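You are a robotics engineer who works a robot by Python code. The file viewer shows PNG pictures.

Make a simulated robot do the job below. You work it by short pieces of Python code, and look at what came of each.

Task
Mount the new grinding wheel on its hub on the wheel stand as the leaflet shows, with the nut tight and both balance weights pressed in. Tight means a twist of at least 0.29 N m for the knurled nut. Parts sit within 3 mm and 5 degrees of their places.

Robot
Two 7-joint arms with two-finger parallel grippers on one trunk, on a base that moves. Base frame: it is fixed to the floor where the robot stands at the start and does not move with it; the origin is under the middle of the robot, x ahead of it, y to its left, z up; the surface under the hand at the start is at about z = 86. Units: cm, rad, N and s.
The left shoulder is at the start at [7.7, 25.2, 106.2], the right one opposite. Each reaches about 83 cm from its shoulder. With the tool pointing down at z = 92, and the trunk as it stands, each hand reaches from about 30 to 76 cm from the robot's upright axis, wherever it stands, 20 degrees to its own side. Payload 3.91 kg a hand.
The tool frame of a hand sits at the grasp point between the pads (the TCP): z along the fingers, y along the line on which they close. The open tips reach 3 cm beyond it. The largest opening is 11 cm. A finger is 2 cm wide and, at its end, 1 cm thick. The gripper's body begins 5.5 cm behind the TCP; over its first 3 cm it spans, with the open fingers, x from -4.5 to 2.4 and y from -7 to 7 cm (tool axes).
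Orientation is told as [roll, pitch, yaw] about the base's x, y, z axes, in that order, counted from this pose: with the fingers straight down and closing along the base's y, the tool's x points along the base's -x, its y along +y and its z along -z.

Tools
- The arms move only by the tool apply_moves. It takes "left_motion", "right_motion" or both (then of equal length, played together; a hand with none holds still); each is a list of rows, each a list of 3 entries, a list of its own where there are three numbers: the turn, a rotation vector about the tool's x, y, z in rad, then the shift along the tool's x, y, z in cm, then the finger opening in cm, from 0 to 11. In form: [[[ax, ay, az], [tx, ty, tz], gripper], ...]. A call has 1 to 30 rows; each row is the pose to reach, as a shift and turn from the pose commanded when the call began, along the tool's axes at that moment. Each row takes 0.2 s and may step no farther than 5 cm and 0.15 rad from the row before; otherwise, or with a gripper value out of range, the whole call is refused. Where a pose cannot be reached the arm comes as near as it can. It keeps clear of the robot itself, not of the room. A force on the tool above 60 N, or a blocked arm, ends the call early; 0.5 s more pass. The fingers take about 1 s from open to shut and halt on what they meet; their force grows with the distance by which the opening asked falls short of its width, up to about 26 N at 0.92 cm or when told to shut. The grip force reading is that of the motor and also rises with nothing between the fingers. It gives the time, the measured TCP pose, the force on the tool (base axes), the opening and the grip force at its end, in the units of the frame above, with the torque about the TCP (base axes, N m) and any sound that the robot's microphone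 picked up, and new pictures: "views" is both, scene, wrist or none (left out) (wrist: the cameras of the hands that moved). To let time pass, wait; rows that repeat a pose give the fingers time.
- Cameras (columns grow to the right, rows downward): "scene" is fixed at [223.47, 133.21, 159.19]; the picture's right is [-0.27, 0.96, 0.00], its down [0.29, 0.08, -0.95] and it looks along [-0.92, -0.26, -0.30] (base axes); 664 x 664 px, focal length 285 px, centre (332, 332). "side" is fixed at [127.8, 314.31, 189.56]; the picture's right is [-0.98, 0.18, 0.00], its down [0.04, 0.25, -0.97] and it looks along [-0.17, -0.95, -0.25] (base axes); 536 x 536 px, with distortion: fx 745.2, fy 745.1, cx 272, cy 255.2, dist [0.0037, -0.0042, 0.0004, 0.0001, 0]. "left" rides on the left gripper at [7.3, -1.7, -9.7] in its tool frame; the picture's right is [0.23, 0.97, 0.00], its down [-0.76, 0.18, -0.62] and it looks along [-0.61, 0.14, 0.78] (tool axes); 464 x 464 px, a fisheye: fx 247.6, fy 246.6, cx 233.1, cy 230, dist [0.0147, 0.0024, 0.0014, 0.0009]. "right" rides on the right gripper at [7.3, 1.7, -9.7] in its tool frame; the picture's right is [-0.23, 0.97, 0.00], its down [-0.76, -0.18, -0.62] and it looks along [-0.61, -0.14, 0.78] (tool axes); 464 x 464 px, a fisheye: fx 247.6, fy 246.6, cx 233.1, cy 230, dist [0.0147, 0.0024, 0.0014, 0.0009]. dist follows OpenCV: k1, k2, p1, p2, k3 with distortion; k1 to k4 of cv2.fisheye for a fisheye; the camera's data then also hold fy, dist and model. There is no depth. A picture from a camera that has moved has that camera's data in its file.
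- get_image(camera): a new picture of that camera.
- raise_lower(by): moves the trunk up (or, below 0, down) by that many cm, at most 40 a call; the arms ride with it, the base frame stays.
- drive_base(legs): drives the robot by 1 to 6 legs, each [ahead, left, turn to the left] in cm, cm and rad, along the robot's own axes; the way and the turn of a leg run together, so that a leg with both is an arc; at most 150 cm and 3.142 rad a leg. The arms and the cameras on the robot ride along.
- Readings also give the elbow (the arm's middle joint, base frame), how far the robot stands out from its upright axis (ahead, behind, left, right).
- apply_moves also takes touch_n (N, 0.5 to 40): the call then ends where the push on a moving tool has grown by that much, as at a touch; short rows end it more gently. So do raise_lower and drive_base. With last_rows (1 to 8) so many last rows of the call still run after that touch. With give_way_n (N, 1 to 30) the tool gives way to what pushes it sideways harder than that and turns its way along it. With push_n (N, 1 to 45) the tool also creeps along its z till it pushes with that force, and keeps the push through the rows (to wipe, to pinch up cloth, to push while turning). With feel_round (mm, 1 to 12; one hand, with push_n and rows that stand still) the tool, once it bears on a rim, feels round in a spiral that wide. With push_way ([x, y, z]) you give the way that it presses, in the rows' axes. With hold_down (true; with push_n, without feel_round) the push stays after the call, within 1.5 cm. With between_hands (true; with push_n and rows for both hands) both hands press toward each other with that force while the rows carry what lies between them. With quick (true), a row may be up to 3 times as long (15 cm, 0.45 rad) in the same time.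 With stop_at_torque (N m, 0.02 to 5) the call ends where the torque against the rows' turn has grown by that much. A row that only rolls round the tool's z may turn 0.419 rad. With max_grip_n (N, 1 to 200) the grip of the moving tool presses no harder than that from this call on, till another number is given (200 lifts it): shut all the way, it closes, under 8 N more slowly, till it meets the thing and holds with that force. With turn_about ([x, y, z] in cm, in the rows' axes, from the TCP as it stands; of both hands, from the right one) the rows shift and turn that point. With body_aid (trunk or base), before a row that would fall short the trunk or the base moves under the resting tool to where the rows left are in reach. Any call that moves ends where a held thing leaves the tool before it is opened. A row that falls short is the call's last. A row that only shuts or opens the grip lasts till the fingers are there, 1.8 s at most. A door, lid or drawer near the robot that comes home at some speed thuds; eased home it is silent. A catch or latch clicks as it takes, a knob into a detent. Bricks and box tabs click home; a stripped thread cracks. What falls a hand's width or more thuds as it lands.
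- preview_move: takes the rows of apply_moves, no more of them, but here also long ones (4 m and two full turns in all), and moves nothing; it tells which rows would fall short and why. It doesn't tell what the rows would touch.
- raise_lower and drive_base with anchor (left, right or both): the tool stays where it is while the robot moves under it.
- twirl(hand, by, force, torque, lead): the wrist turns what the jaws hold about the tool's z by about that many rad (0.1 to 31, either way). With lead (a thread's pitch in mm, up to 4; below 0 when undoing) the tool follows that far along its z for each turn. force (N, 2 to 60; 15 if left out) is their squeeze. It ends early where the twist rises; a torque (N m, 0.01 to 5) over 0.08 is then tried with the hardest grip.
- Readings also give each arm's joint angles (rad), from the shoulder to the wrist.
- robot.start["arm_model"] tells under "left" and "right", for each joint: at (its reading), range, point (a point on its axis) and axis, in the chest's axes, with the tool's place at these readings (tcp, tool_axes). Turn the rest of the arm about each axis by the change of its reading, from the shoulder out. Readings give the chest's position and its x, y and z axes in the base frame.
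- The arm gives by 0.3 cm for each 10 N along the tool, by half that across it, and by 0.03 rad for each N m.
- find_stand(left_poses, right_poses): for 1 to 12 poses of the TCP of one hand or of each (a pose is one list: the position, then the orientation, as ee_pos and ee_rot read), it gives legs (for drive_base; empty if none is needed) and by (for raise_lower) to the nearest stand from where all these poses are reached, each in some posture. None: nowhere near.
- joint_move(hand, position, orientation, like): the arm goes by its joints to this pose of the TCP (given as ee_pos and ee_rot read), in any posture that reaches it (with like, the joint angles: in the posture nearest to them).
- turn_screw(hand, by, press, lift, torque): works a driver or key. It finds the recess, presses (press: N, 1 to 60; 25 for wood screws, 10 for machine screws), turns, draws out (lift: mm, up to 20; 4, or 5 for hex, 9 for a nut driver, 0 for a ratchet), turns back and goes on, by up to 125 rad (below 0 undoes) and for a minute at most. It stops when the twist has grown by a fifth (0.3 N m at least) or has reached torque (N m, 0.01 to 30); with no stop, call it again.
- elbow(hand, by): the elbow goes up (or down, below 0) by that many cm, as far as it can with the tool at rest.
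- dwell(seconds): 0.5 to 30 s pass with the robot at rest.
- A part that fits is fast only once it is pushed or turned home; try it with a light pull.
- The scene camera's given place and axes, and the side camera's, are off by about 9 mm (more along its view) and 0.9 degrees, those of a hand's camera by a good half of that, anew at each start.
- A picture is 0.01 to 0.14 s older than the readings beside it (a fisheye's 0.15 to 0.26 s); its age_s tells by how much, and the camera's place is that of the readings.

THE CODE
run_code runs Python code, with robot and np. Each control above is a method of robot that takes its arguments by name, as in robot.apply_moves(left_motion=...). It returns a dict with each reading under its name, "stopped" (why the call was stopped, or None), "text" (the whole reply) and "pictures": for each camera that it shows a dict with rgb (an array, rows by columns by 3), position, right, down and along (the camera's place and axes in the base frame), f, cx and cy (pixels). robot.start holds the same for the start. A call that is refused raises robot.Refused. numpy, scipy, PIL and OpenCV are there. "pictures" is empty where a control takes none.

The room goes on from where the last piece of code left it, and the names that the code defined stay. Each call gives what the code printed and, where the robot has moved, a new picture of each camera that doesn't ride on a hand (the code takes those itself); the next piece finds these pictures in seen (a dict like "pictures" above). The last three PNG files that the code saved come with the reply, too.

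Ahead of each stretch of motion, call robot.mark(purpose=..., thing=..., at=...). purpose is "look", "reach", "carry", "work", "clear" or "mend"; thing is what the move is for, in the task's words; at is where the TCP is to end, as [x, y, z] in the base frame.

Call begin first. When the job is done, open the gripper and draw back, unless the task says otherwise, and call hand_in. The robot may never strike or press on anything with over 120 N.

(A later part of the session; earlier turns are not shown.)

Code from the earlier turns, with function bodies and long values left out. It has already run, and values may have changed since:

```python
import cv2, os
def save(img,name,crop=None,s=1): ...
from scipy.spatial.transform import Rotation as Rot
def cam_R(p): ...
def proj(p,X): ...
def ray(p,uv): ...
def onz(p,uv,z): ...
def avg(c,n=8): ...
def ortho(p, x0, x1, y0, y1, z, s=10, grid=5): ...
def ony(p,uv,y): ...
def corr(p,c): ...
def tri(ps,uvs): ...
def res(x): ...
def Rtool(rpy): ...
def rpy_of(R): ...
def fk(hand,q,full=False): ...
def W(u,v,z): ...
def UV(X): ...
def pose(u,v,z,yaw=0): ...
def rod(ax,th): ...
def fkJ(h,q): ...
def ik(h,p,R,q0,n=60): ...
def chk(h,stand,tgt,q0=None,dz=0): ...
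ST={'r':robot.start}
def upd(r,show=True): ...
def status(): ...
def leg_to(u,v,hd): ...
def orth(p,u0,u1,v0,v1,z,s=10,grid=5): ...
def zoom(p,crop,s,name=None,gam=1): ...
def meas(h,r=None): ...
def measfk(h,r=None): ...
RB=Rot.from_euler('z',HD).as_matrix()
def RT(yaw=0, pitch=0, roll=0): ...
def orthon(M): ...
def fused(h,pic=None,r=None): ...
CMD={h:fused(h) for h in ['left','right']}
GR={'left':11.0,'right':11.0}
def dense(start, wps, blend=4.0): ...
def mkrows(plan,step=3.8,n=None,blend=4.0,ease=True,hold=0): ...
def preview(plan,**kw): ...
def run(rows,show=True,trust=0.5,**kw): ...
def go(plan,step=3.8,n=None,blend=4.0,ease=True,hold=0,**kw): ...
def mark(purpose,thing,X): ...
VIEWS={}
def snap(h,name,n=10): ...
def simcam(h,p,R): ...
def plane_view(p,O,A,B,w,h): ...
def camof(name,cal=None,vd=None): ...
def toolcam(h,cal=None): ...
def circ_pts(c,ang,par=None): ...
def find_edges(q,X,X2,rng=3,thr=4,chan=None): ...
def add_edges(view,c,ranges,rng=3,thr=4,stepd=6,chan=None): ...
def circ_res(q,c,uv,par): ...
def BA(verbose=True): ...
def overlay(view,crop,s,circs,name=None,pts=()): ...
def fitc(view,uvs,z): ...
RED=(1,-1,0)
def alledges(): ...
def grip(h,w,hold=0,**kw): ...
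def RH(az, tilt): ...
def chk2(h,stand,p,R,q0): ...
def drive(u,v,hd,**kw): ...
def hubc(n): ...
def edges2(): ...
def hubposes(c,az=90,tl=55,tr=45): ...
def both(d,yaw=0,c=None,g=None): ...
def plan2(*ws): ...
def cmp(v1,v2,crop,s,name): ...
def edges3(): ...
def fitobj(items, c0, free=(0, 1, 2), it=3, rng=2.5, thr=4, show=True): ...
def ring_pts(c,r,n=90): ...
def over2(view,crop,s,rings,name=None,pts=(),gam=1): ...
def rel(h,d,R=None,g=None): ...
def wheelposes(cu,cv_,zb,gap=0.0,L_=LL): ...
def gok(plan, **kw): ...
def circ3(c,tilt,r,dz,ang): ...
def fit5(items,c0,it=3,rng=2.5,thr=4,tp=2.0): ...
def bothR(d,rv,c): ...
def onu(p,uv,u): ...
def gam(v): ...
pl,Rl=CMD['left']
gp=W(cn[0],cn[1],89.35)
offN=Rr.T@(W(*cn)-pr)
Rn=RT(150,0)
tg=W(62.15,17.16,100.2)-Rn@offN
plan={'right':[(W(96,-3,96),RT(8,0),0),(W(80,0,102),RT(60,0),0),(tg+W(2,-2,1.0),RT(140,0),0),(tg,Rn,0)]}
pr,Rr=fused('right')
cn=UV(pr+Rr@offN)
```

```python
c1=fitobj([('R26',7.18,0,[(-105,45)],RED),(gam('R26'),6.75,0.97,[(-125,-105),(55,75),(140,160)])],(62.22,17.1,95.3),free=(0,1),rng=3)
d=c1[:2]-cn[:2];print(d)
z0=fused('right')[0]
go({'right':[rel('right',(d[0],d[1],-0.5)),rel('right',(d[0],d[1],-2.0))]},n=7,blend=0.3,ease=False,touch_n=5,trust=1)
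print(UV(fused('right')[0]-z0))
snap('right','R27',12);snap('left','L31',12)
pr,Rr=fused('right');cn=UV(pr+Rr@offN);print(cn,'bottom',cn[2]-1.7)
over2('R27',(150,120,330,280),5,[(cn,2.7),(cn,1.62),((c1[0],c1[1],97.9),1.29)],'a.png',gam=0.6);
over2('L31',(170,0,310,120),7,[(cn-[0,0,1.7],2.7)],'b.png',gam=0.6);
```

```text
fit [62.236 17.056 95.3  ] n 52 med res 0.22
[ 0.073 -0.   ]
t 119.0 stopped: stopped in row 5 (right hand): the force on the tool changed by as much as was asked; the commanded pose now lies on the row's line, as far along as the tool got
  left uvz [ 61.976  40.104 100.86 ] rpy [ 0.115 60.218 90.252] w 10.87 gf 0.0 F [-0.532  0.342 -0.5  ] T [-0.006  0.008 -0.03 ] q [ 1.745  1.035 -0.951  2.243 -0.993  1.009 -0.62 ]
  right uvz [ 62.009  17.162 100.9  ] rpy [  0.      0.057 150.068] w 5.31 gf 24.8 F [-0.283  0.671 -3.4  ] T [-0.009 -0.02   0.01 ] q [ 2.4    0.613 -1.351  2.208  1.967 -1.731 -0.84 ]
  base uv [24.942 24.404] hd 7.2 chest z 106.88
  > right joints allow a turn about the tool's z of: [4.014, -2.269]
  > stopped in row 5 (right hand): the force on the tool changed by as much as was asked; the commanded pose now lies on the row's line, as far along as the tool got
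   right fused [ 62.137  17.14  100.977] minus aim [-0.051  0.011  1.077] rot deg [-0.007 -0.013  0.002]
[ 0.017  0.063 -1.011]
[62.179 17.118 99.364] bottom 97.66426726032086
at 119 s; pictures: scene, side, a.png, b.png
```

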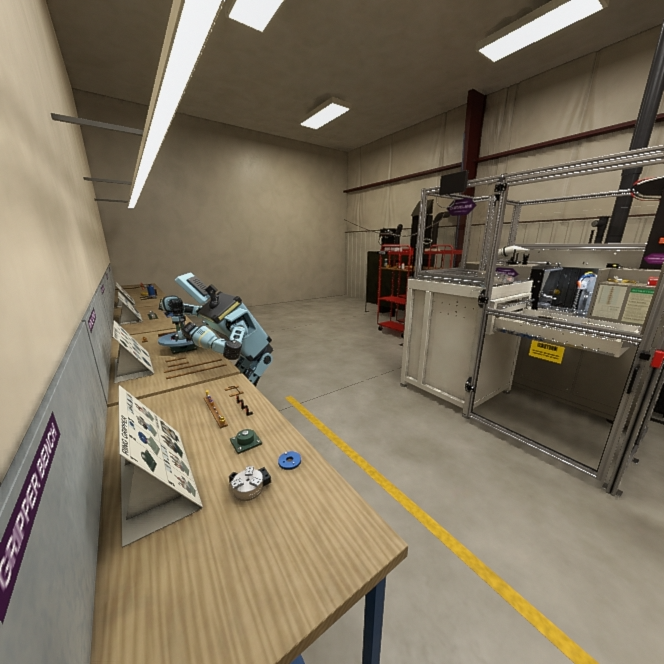

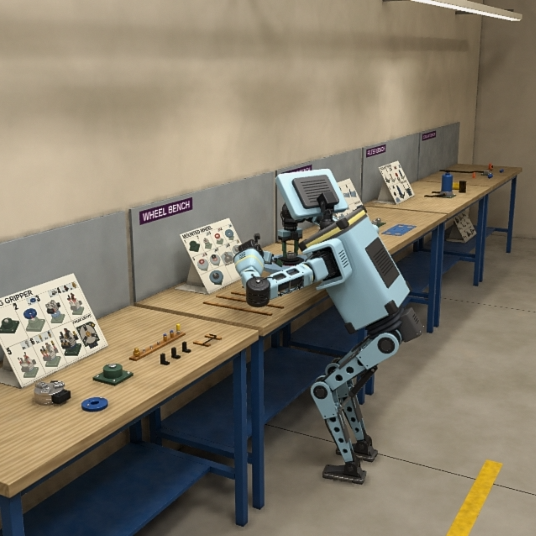

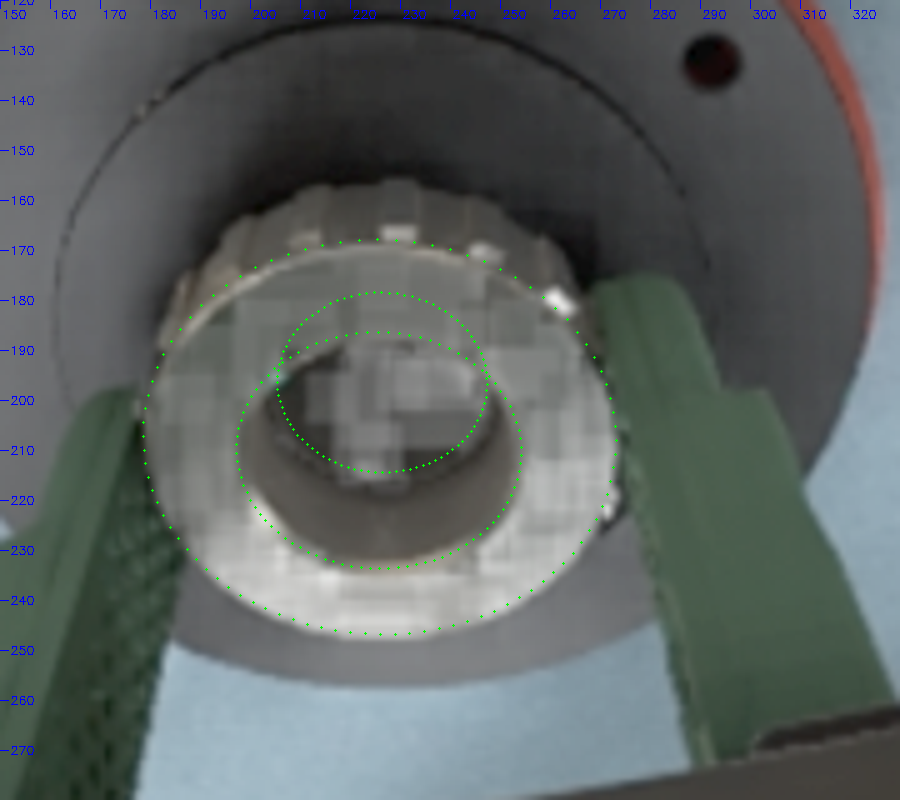

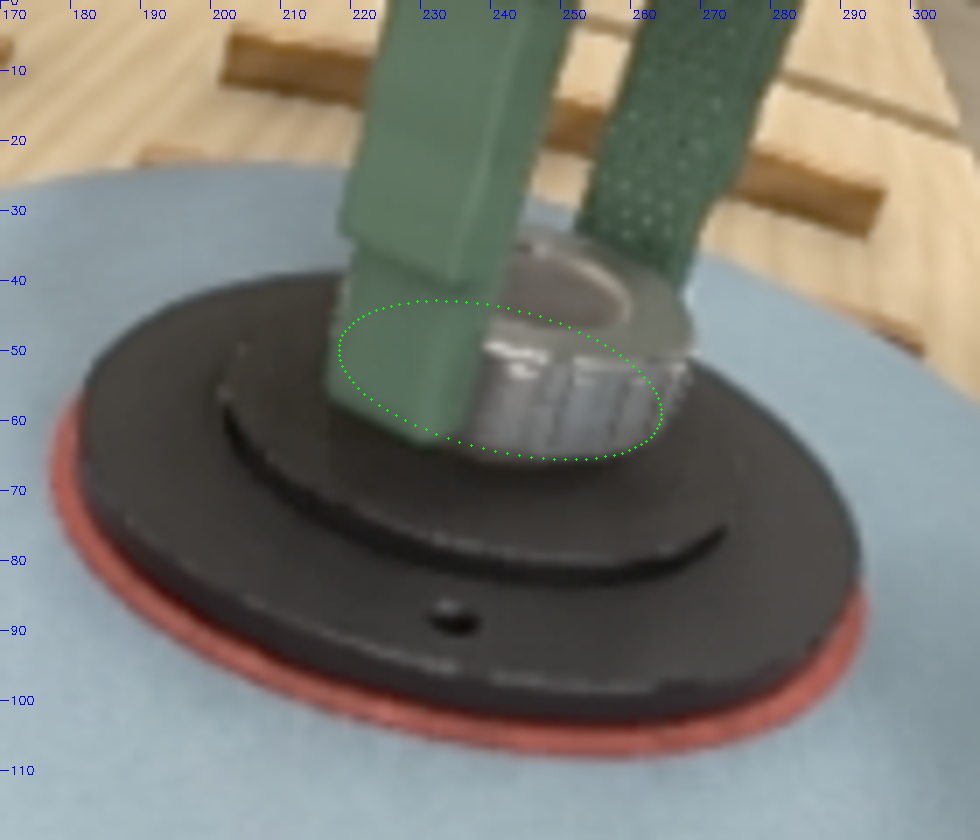

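```python
mark('work','knurled nut',fused('right')[0]-[0,0,0.85])
z1=fused('right')[0]
angs=np.cumsum([0.12,0.22]+[0.32]*9+[0.24,0.12])
r=run({'right_motion':[[[0,0,float(a_)],[0,0,0],0] for a_ in angs]},push_n=5,stop_at_torque=0.2)
print(angs[-1],UV(fused('right')[0]-z1))
snap('right','R28',12);snap('left','L32',12)
pr,Rr=fused('right');cn=UV(pr+Rr@offN);print(cn,'bottom',cn[2]-1.7)
over2('R28',(100,50,360,290),4,[(cn,2.7),(cn,1.62)],'a.png',gam=0.6);
over2('L32',(170,0,310,120),7,[(cn-[0,0,1.7],2.7)],'b.png',gam=0.6);
```

```text
t 122.2 stopped: None
  left uvz [ 61.955  40.099 100.87 ] rpy [-0.057 60.103 90.137] w 10.87 gf 0.0 F [ 0.108  0.344 -0.6  ] T [ 0.008  0.006 -0.01 ] q [ 1.745  1.035 -0.951  2.243 -0.993  1.009 -0.62 ]
  right uvz [ 62.153  17.111 100.92 ] rpy [ -0.057  -0.057 -55.452] w 5.31 gf 25.2 F [ 0.674 -0.998  3.7  ] T [-0.008 -0.07   0.03 ] q [ 2.73   0.623 -1.707  2.206  2.084 -1.471  2.618]
  base uv [24.942 24.404] hd 7.2 chest z 106.89
  > right joints allow a turn about the tool's z of: [0.524, -5.76]
   right fused [ 62.224  17.184 100.951] minus aim [ 0.087  0.044 -0.026] rot deg [-0.072  0.056 -0.333]
3.58 [ 0.087  0.044 -0.026]
[62.198 17.22  99.338] bottom 97.63837381414176
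at 122 s; pictures: scene, side, a.png, b.png
```

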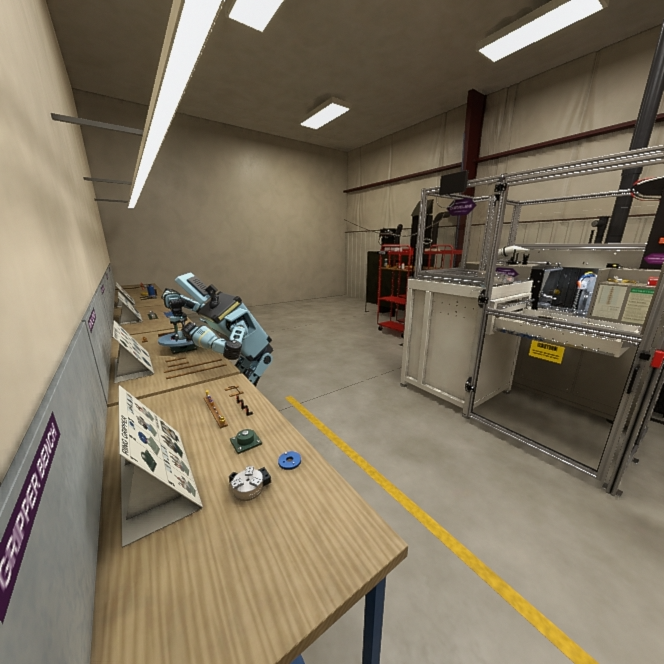

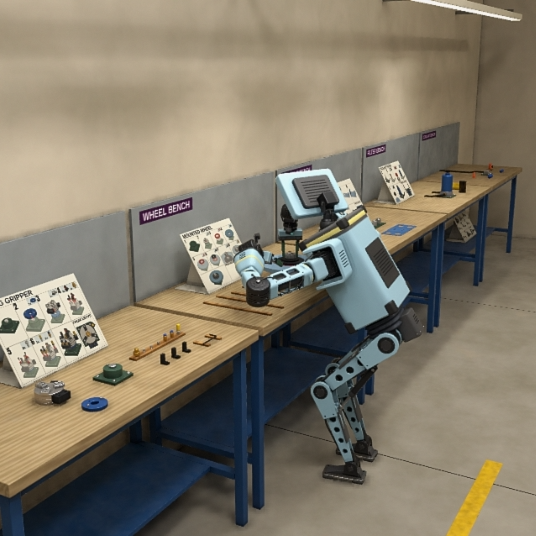

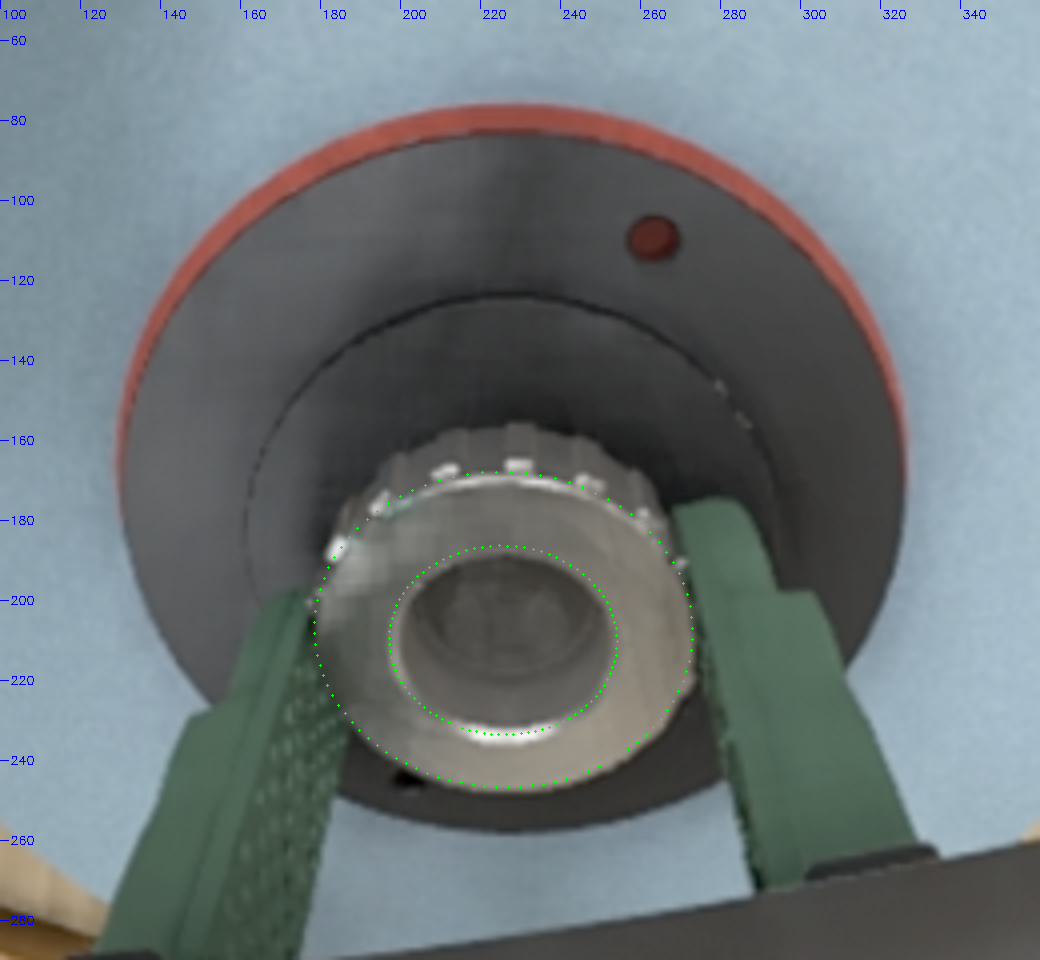

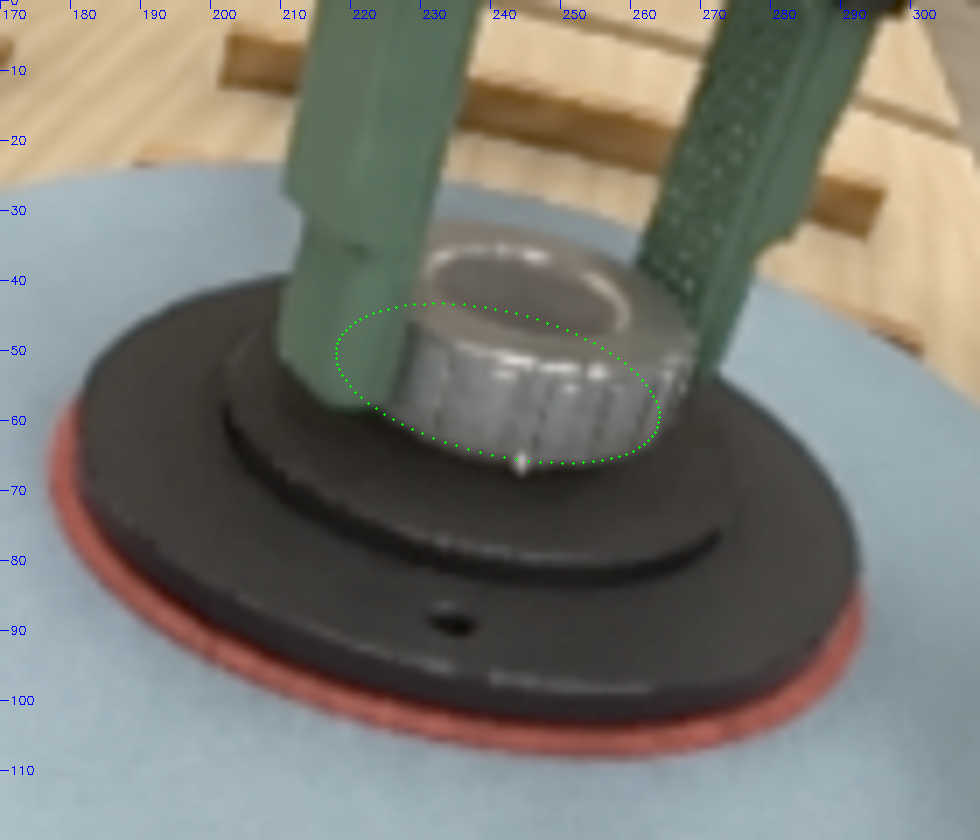

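```python
a_=zoom(VIEWS['L31'],(215,25,280,75),10,gam=0.6);b_=zoom(VIEWS['L32'],(215,25,280,75),10,gam=0.6);save(np.hstack([a_,b_]),'a.png')
cmp(gam('L31'),gam('L32'),(195,20,290,110),10,'b.png')
for v in ['L31','L32']:
    print(v,fitobj([(v+'g',2.72,-1.7,[(100,170)])],(62.17,17.15,99.35),free=(2,),thr=3,show=False),fitobj([(v+'g',6.75,0,[(-60,-20),(180,240)])],(62.17,17.15,96.27),free=(2,),thr=3,show=False))
for v,y in [('R27',150),('R28',-55.5)]:
    p=VIEWS[v];c=fitobj([(v,7.18,0,[(y+180-75,y+180+75)],RED),(gam(v),6.75,0.97,[(y-20,y+20)])],(62.2,17.12,95.3),rng=3,show=False);print(v,UV(p['tcp'])-c)
```

```text
L31 [62.17  17.15  99.412] [62.17  17.15  96.236]
L32 [62.17  17.15  99.288] [62.17  17.15  96.208]
R27 [-0.014  0.019  5.703]
R28 [ 0.005 -0.022  5.607]
at 122 s; pictures: a.png, b.png
```

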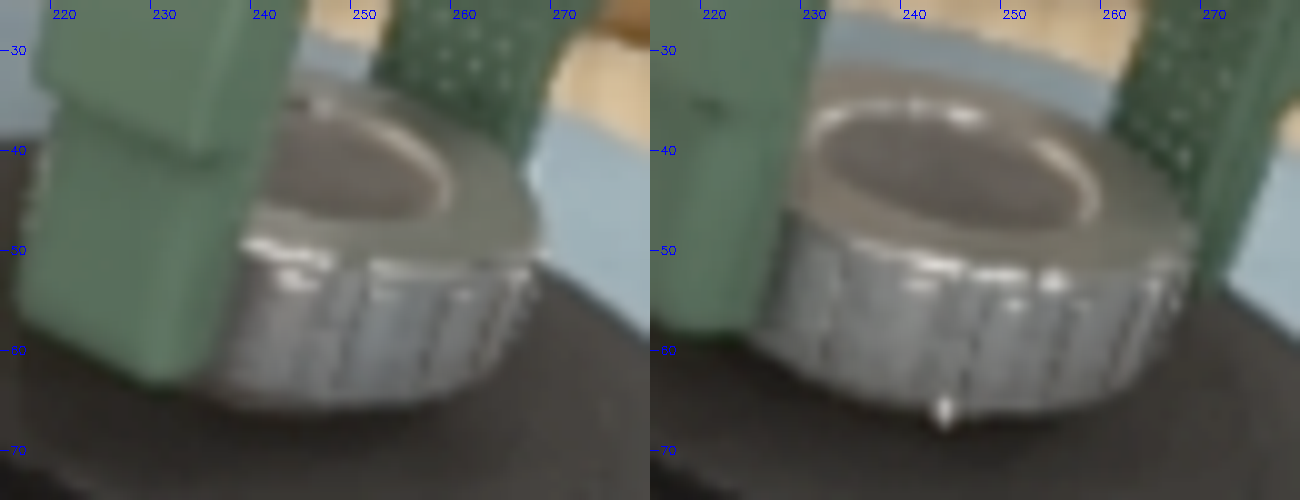

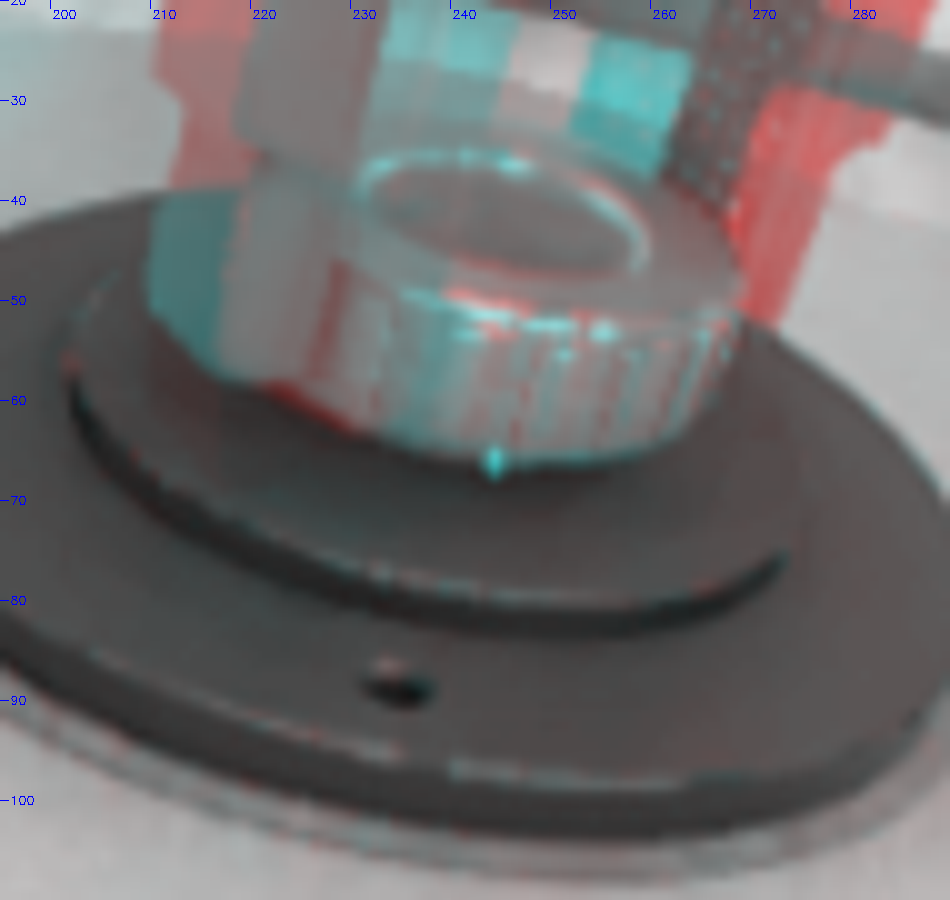

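```python
run({'right_motion':[[[0,0,0],[0,0,-0.17],0]]},show=False)
r=upd(robot.twirl(hand='right',by=12.6,force=15,torque=0.4,lead=1.5))
CMD['right']=fused('right');GR['right']=r['right_grip_width'];print(UV(CMD['right'][0]))
snap('right','R29',12);snap('left','L33',12)
cmp(gam('L32'),gam('L33'),(195,20,290,110),10,'b.png');zoom(VIEWS['R29'],(100,50,360,290),4,'a.png',gam=0.6);
```

```text
t 167.3 stopped: None
  left uvz [ 61.962  40.106 100.87 ] rpy [-0.057 60.161 90.137] w 10.87 gf 0.0 F [-0.735  0.435  0.2  ] T [ 0.006 -0.008  0.   ] q [ 1.74   1.035 -0.955  2.243 -0.995  1.007 -0.623]
  right uvz [ 62.156  17.075 100.58 ] rpy [ -0.63   -0.286 -57.686] w 6.75 gf 0.0 F [-0.235  0.452  0.8  ] T [ 0.016  0.013 -0.04 ] q [ 2.304  0.59  -1.271  2.206  1.932 -1.805  2.812]
  base uv [24.942 24.404] hd 7.2 chest z 107.06
  > fingers rolled: 12.601
  > strokes: 5
[ 62.168  17.174 100.598]
at 167 s; pictures: scene, side, b.png, a.png
```

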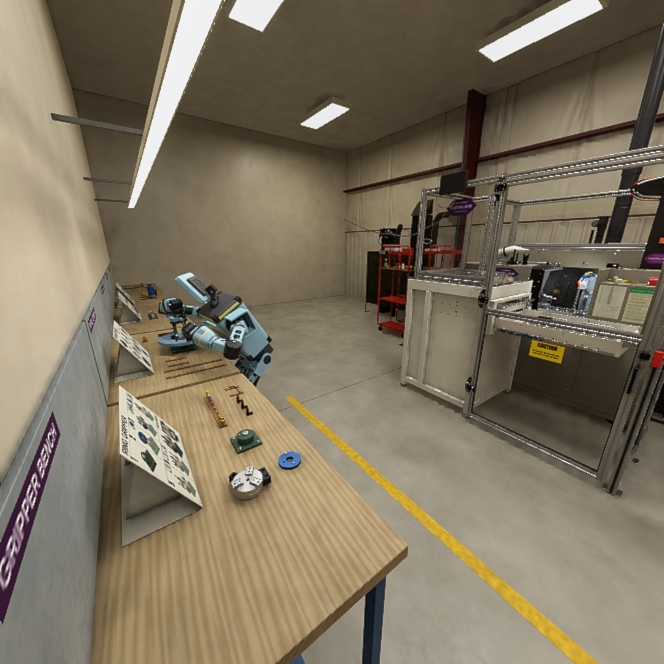

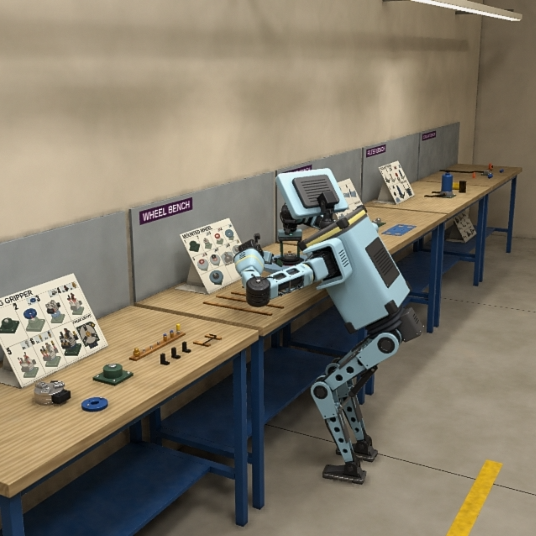

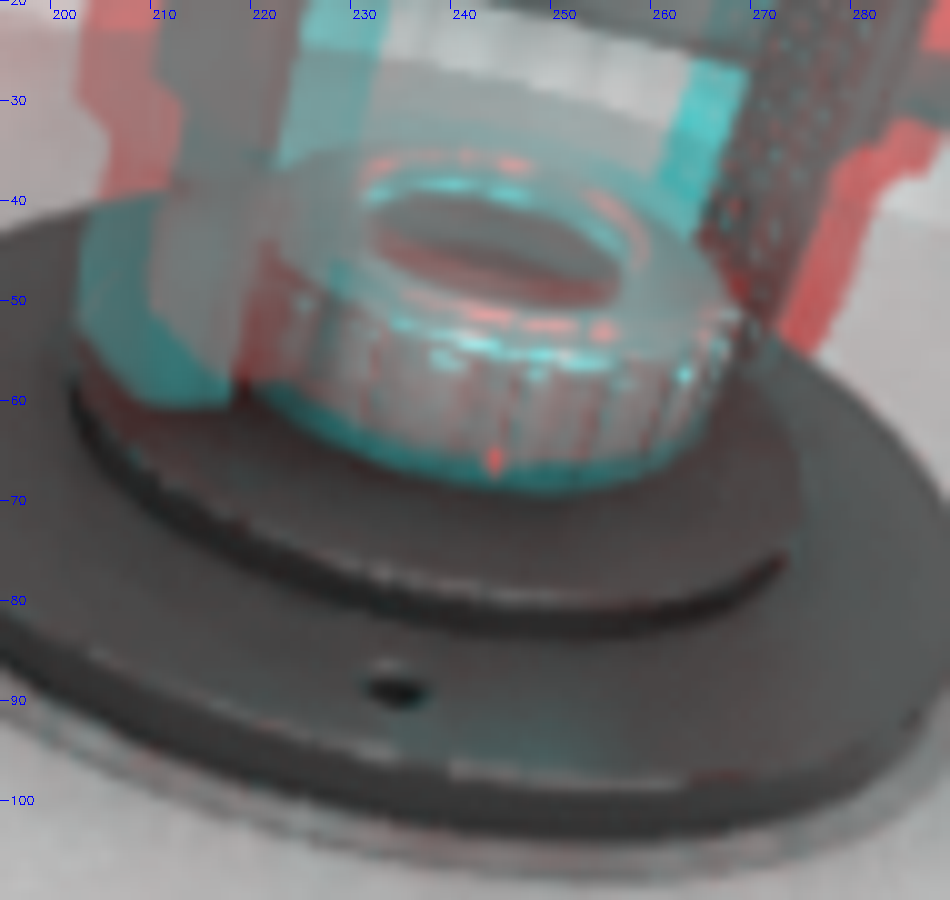

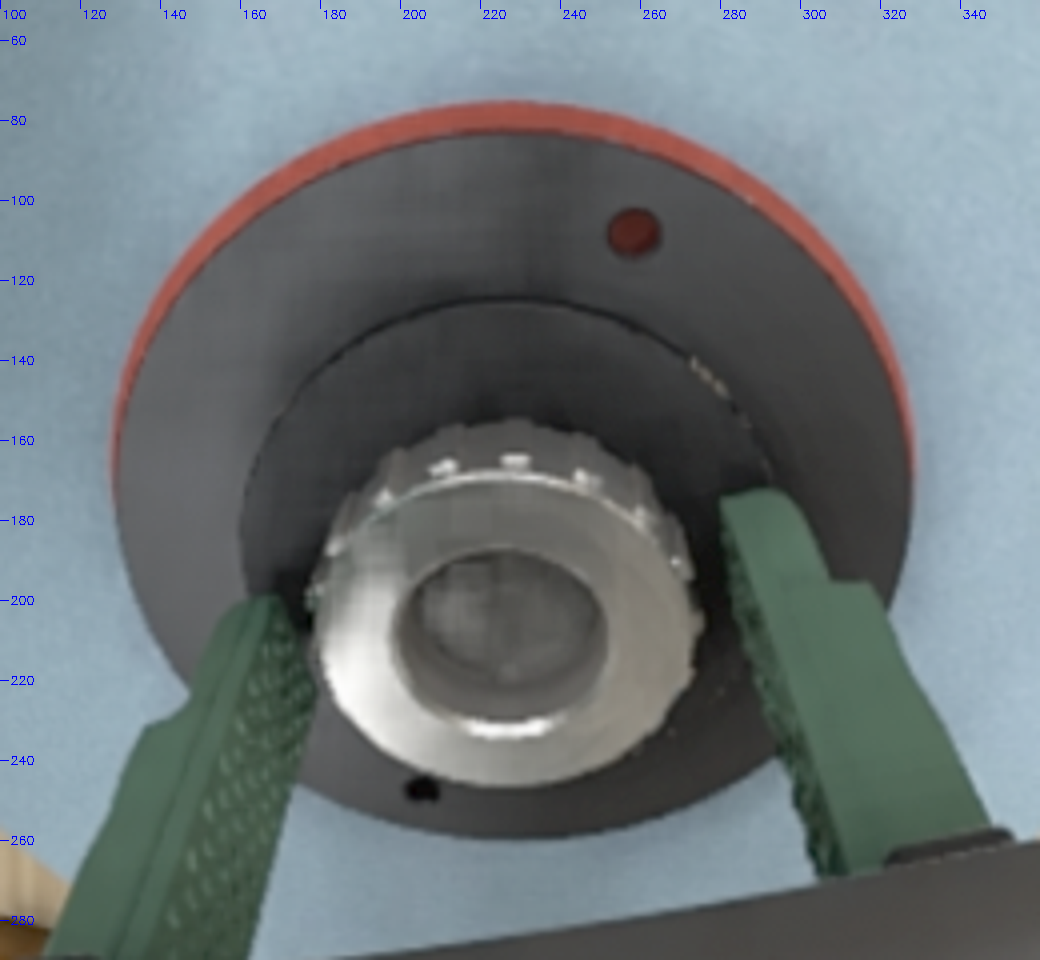

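```python
def prof(total,vmax=0.41):
    n=int(np.ceil(abs(total)/vmax+1.0));w=np.ones(n);w[0]=0.5;w[-1]=0.5
    return np.cumsum(w)/w.sum()
AX=UV(CMD['right'][0])[:2].copy();print(AX)
def rewind(a_,dz=0,w=6.4):
    p0,Rs=CMD['right'];yaw=np.degrees(rpy_of(RB.T@Rs)[2])
    # level the tool on the way
    Rl_=RT(yaw,0);lev=Rot.from_matrix(Rs.T@Rl_)
    rows=[]
    for f in prof(a_):
        rv=(Rot.from_rotvec([0,0,-a_*f])).as_rotvec() if False else np.array([0,0,-a_*f])
        rows.append([[float(x) for x in rv],[0,0,float(dz*f)],w])
    return rows
rows=rewind(5.2)
print(robot.preview_move(right_motion=rows)['text'])
```

```text
[62.168 17.174]
every row is in reach
at 167 s; pictures: scene, side
```

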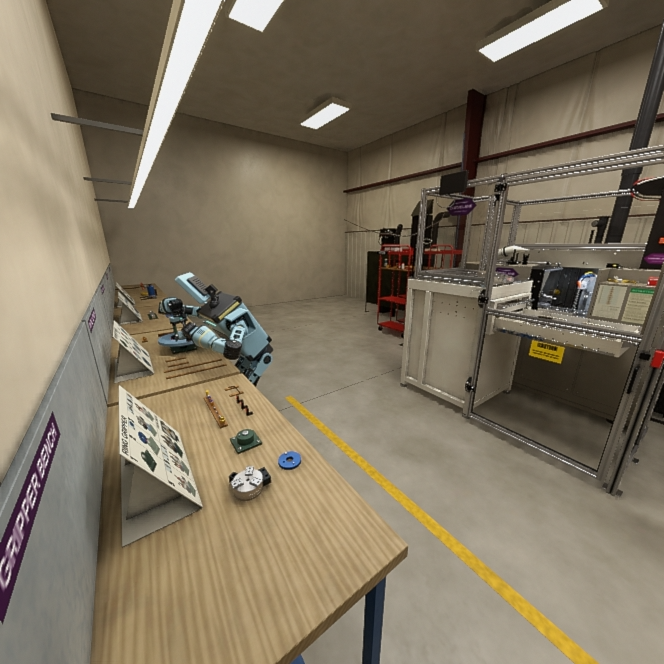

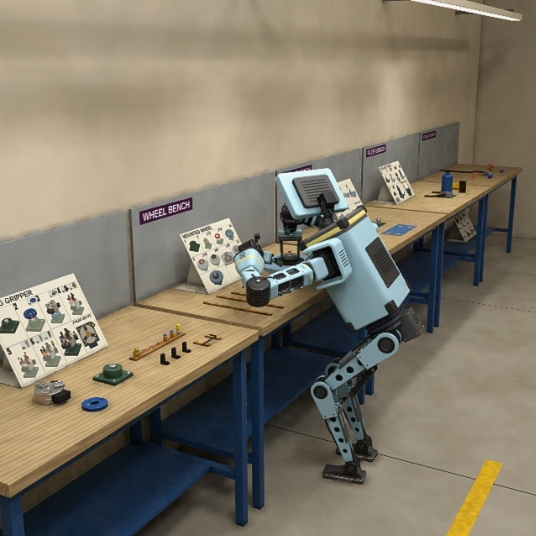

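```python
def stroke(a_,reopen=True):
    run({'right_motion':rewind(a_,0,6.4)},show=False)
    run({'right_motion':[[[0,0,0],[0,0,0],0]]},show=False,max_grip_n=14)
    rows=[[[0,0,float(a_*f)],[0,0,float(0.2*a_*f/6.283)],0] for f in prof(a_,0.38)]
    try: r=run({'right_motion':rows},stop_at_torque=0.15)
    except robot.Refused as ex:
        print('refused',ex)
        r=run({'right_motion':[[x[0],[0,0,0],0] for x in rows]},stop_at_torque=0.15,push_n=2)
    if reopen and not r['stopped']: run({'right_motion':[[[0,0,0],[0,0,0],6.4]]},show=False)
    return r
r=stroke(5.2)
if not r['stopped']: r=stroke(5.2)
snap('right','R30',12);snap('left','L34',12)
cmp(gam('L33'),gam('L34'),(195,20,290,110),10,'b.png');zoom(VIEWS['R30'],(100,50,360,290),4,'a.png',gam=0.6);
```

```text
t 174.9 stopped: None
  left uvz [ 61.976  40.104 100.89 ] rpy [-0.057 60.046 90.08 ] w 10.87 gf 0.0 F [ 0.203 -0.093 -0.1  ] T [-0.027  0.017 -0.03 ] q [ 1.745  1.035 -0.951  2.243 -0.993  1.009 -0.62 ]
  right uvz [ 62.003  17.106 100.38 ] rpy [ -0.286  -0.057 -57.629] w 5.36 gf 12.6 F [ 0.063 -0.078  0.3  ] T [-0.036 -0.003  0.03 ] q [ 2.672  0.625 -1.66   2.211  2.058 -1.504  2.683]
  base uv [24.95 24.41] hd 7.2 chest z 106.86
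  > right joints allow a turn about the tool's z of: [0.349, -5.76]
   right fused [ 62.052  17.176 100.457] minus aim [-0.11  -0.047  0.041] rot deg [ 0.407  0.073 -0.306]
t 182.7 stopped: stopped in row 14 (right hand): the torque grew by the amount asked; the commanded pose is now the measured one
  left uvz [ 61.97   40.112 100.89 ] rpy [ 0.172 60.218 90.252] w 10.87 gf 0.1 F [-0.329  0.249 -0.5  ] T [-0.006  0.008 -0.02 ] q [ 1.745  1.035 -0.951  2.243 -0.993  1.009 -0.62 ]
  right uvz [ 62.148  17.197 100.35 ] rpy [-0.286  0.458  3.105] w 5.39 gf 13.2 F [0.683 1.704 0.5  ] T [ 0.003 -0.036 -0.23 ] q [ 2.642  0.628 -1.634  2.211  2.046 -1.522  1.63 ]
  base uv [24.942 24.404] hd 7.2 chest z 106.97
  > right joints allow a turn about the tool's z of: [1.396, -4.712]
  > stopped in row 14 (right hand): the torque grew by the amount asked; the commanded pose is now the measured one
   right fused [ 62.183  17.165 100.424] minus aim [ 0.04  -0.072  0.103] rot deg [ 0.722  0.542 60.543]
at 183 s; pictures: scene, side, b.png, a.png
```

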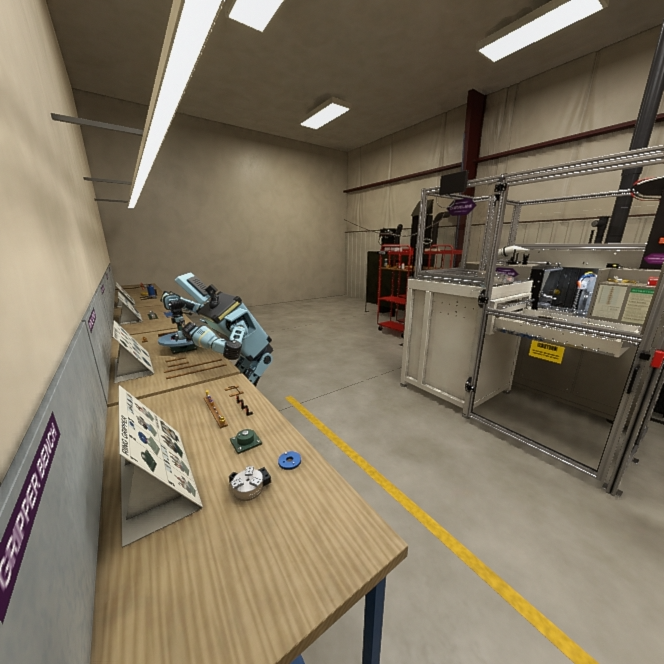

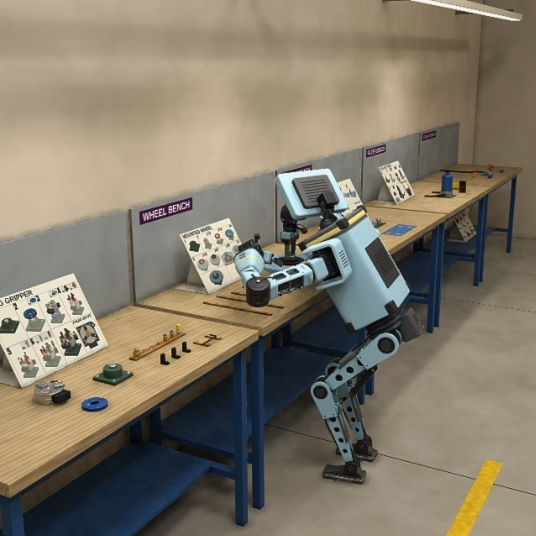

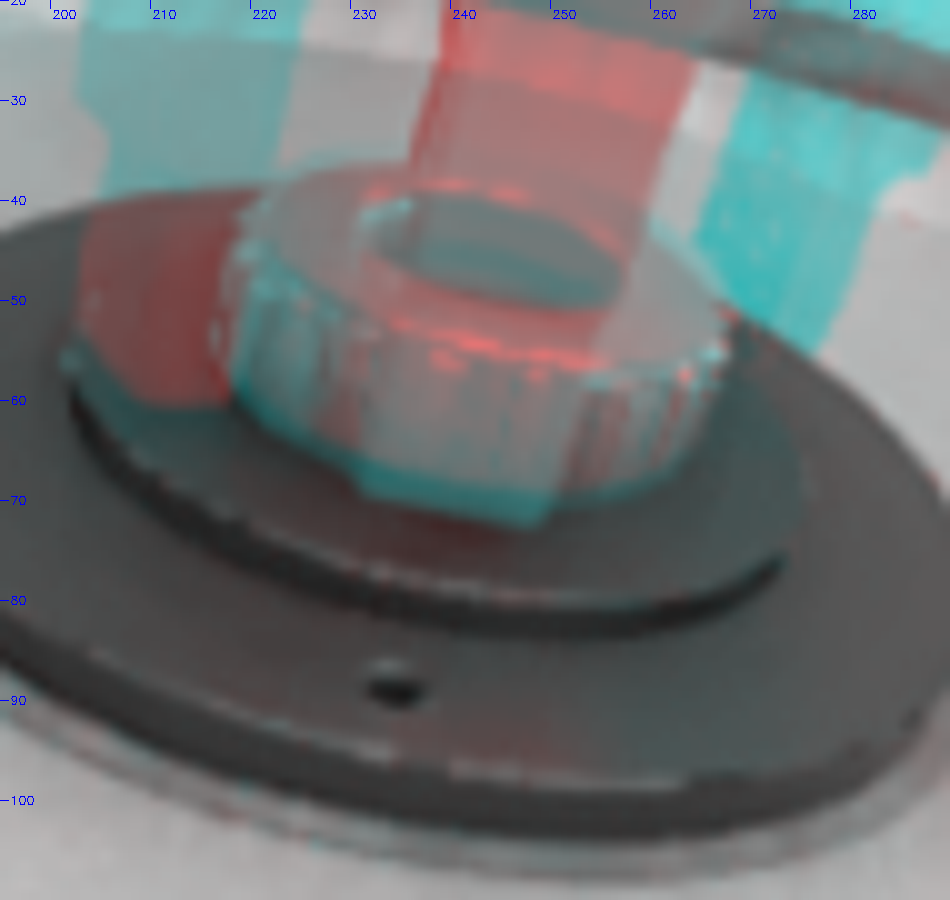

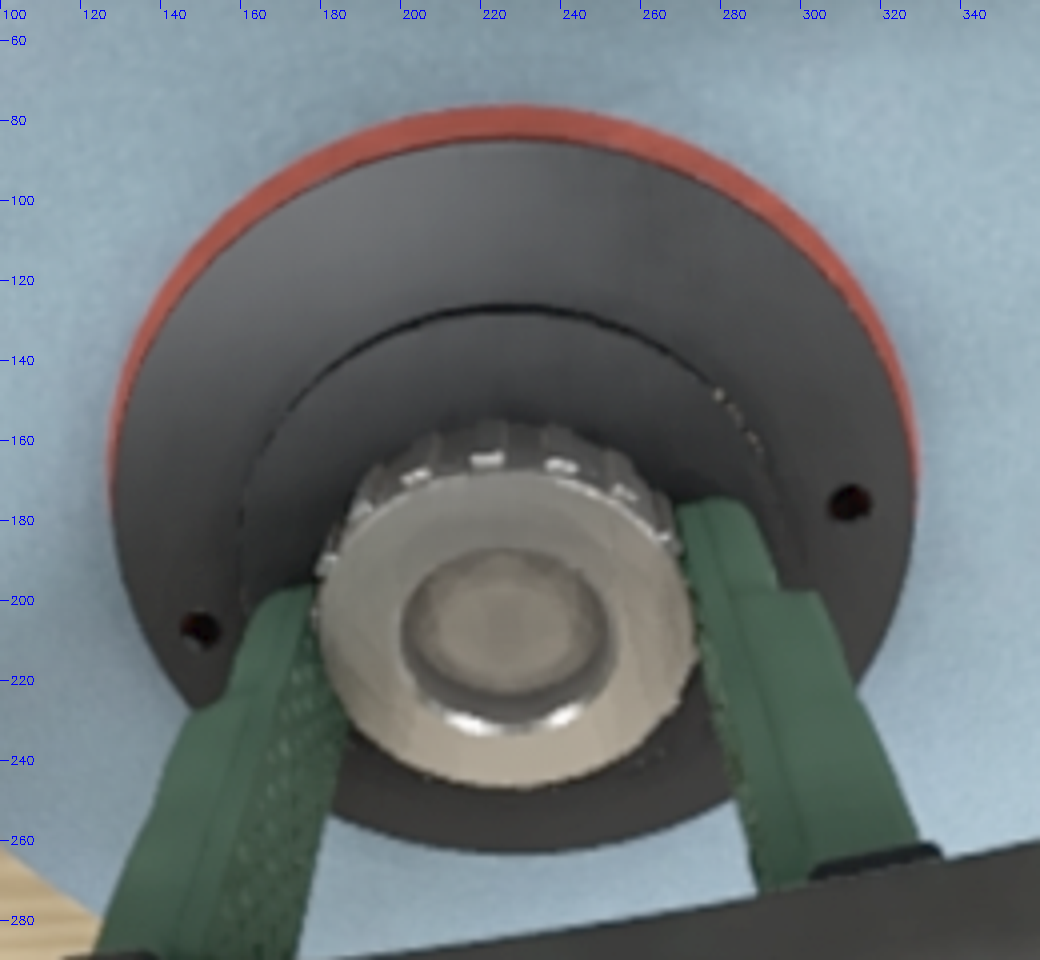

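```python
def tz(): return ST['r']['right_wrist_torque'][2]
r=run({'right_motion':[[[0,0,0],[0,0,0],0]]},show=False,max_grip_n=200);print(r['right_grip_force'],tz())
r=run({'right_motion':[[[0,0,0.02*k],[0,0,0],0] for k in range(1,4)]+[[[0,0,0.06],[0,0,0],0]]},show=True)
snap('right','R31',8)
cmp('R30','R31',(120,70,340,270),4.5,'a.png')
```

```text
26.1 -0.26
t 184.1 stopped: None
  left uvz [ 61.981  40.082 100.9  ] rpy [ 0.    59.989 90.08 ] w 10.87 gf 0.1 F [-0.376  0.468  0.6  ] T [-0.005  0.022 -0.01 ] q [ 1.745  1.035 -0.951  2.243 -0.993  1.009 -0.62 ]
  right uvz [ 62.14   17.191 100.35 ] rpy [-0.286  0.286  0.526] w 5.38 gf 25.7 F [ 3.847 -1.912  2.8  ] T [ 0.044 -0.055  0.3  ] q [ 2.646  0.627 -1.637  2.211  2.046 -1.52   1.676]
  base uv [24.948 24.396] hd 7.2 chest z 106.97
  > right joints allow a turn about the tool's z of: [1.396, -4.887]
   right fused [ 62.205  17.224 100.413] minus aim [ 0.02   0.068 -0.009] rot deg [ 0.041 -0.088  0.796]
at 184 s; pictures: scene, side, a.png
```

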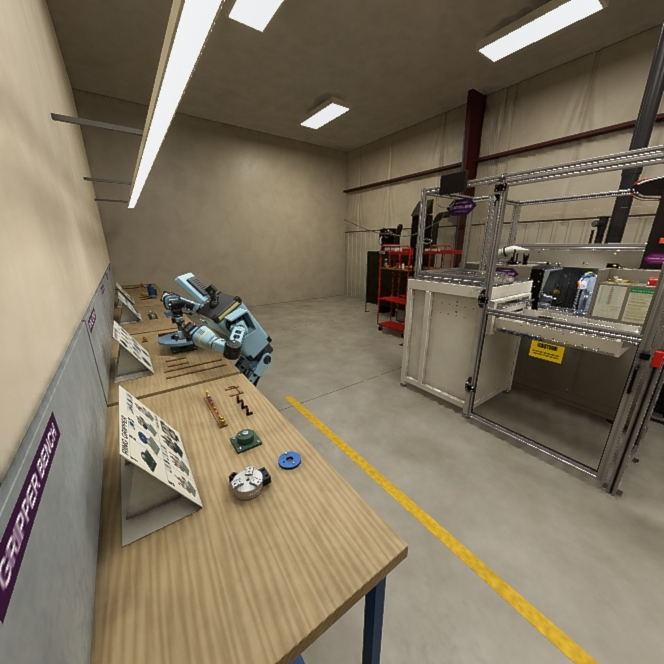

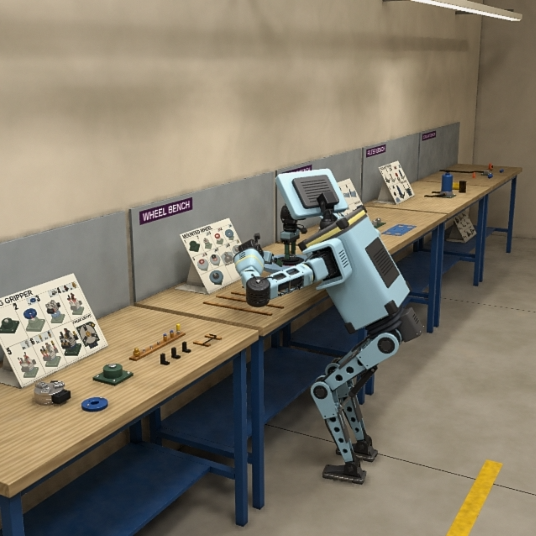

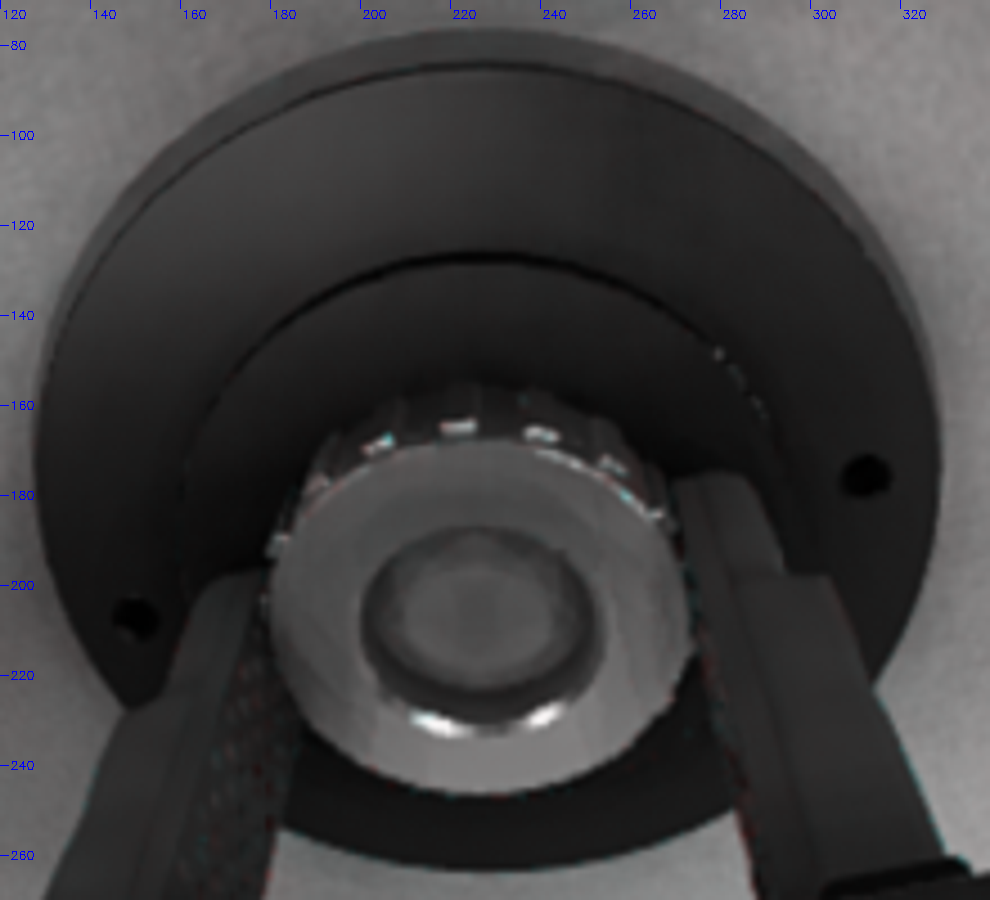

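```python
def blob(v,uv,r=9,thr=None):
    im=cv2.cvtColor(VIEWS[v]['rgb'],cv2.COLOR_RGB2GRAY).astype(float);x0,y0=int(uv[0]),int(uv[1])
    sub=im[y0-r:y0+r+1,x0-r:x0+r+1];bg=np.median(np.r_[sub[0],sub[-1],sub[:,0],sub[:,-1]])
    g=VIEWS[v]['rgb'][y0-r:y0+r+1,x0-r:x0+r+1,1].astype(float);bg=np.median(np.r_[g[0],g[-1],g[:,0],g[:,-1]])
    w=np.clip((bg*0.8-g)/(bg*0.3),0,1);Y,X=np.mgrid[y0-r:y0+r+1,x0-r:x0+r+1]+0.5
    return np.array([(w*X).sum(),(w*Y).sum()])/w.sum()
for v,uvs in [('R29',[(258.5,108),(205.5,247)]),('R30',[(312.5,175.7),(149.8,207.3)]),('R31',[(312.5,175.7),(149.8,207.3)])]:
    H=UV(onz(camof(v),[blob(v,u_,8) for u_ in uvs],96.27));d=H[0]-H[1];print(v,H[:,:2].ravel(),'psi',np.degrees(np.arctan2(-d[0],d[1])),'yaw',np.degrees(rpy_of(RB.T@VIEWS[v]['Rt'])[2]))
snap('left','L35',12)
for v in ['L29','L32','L33','L34','L35']: print(v,blob(v,(234.5,88.5),6))
zoom(VIEWS['L35'],(195,20,290,110),11,'a.png',gam=0.5);
```

```text
R29 [62.136 22.812 62.229 11.607] psi 0.4757250726863074 yaw -57.63236920277778
R30 [61.96  22.814 62.402 11.631] psi 2.2642181163286046 yaw 3.121029522226334
R31 [62.242 22.876 62.175 11.678] psi -0.3429061388422492 yaw 0.4950172051018623
L29 [235.873  86.532]
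L32 [235.939  87.225]
L33 [236.138  86.855]
L34 [235.627  86.354]
L35 [235.848  86.267]
at 184 s; pictures: a.png
```

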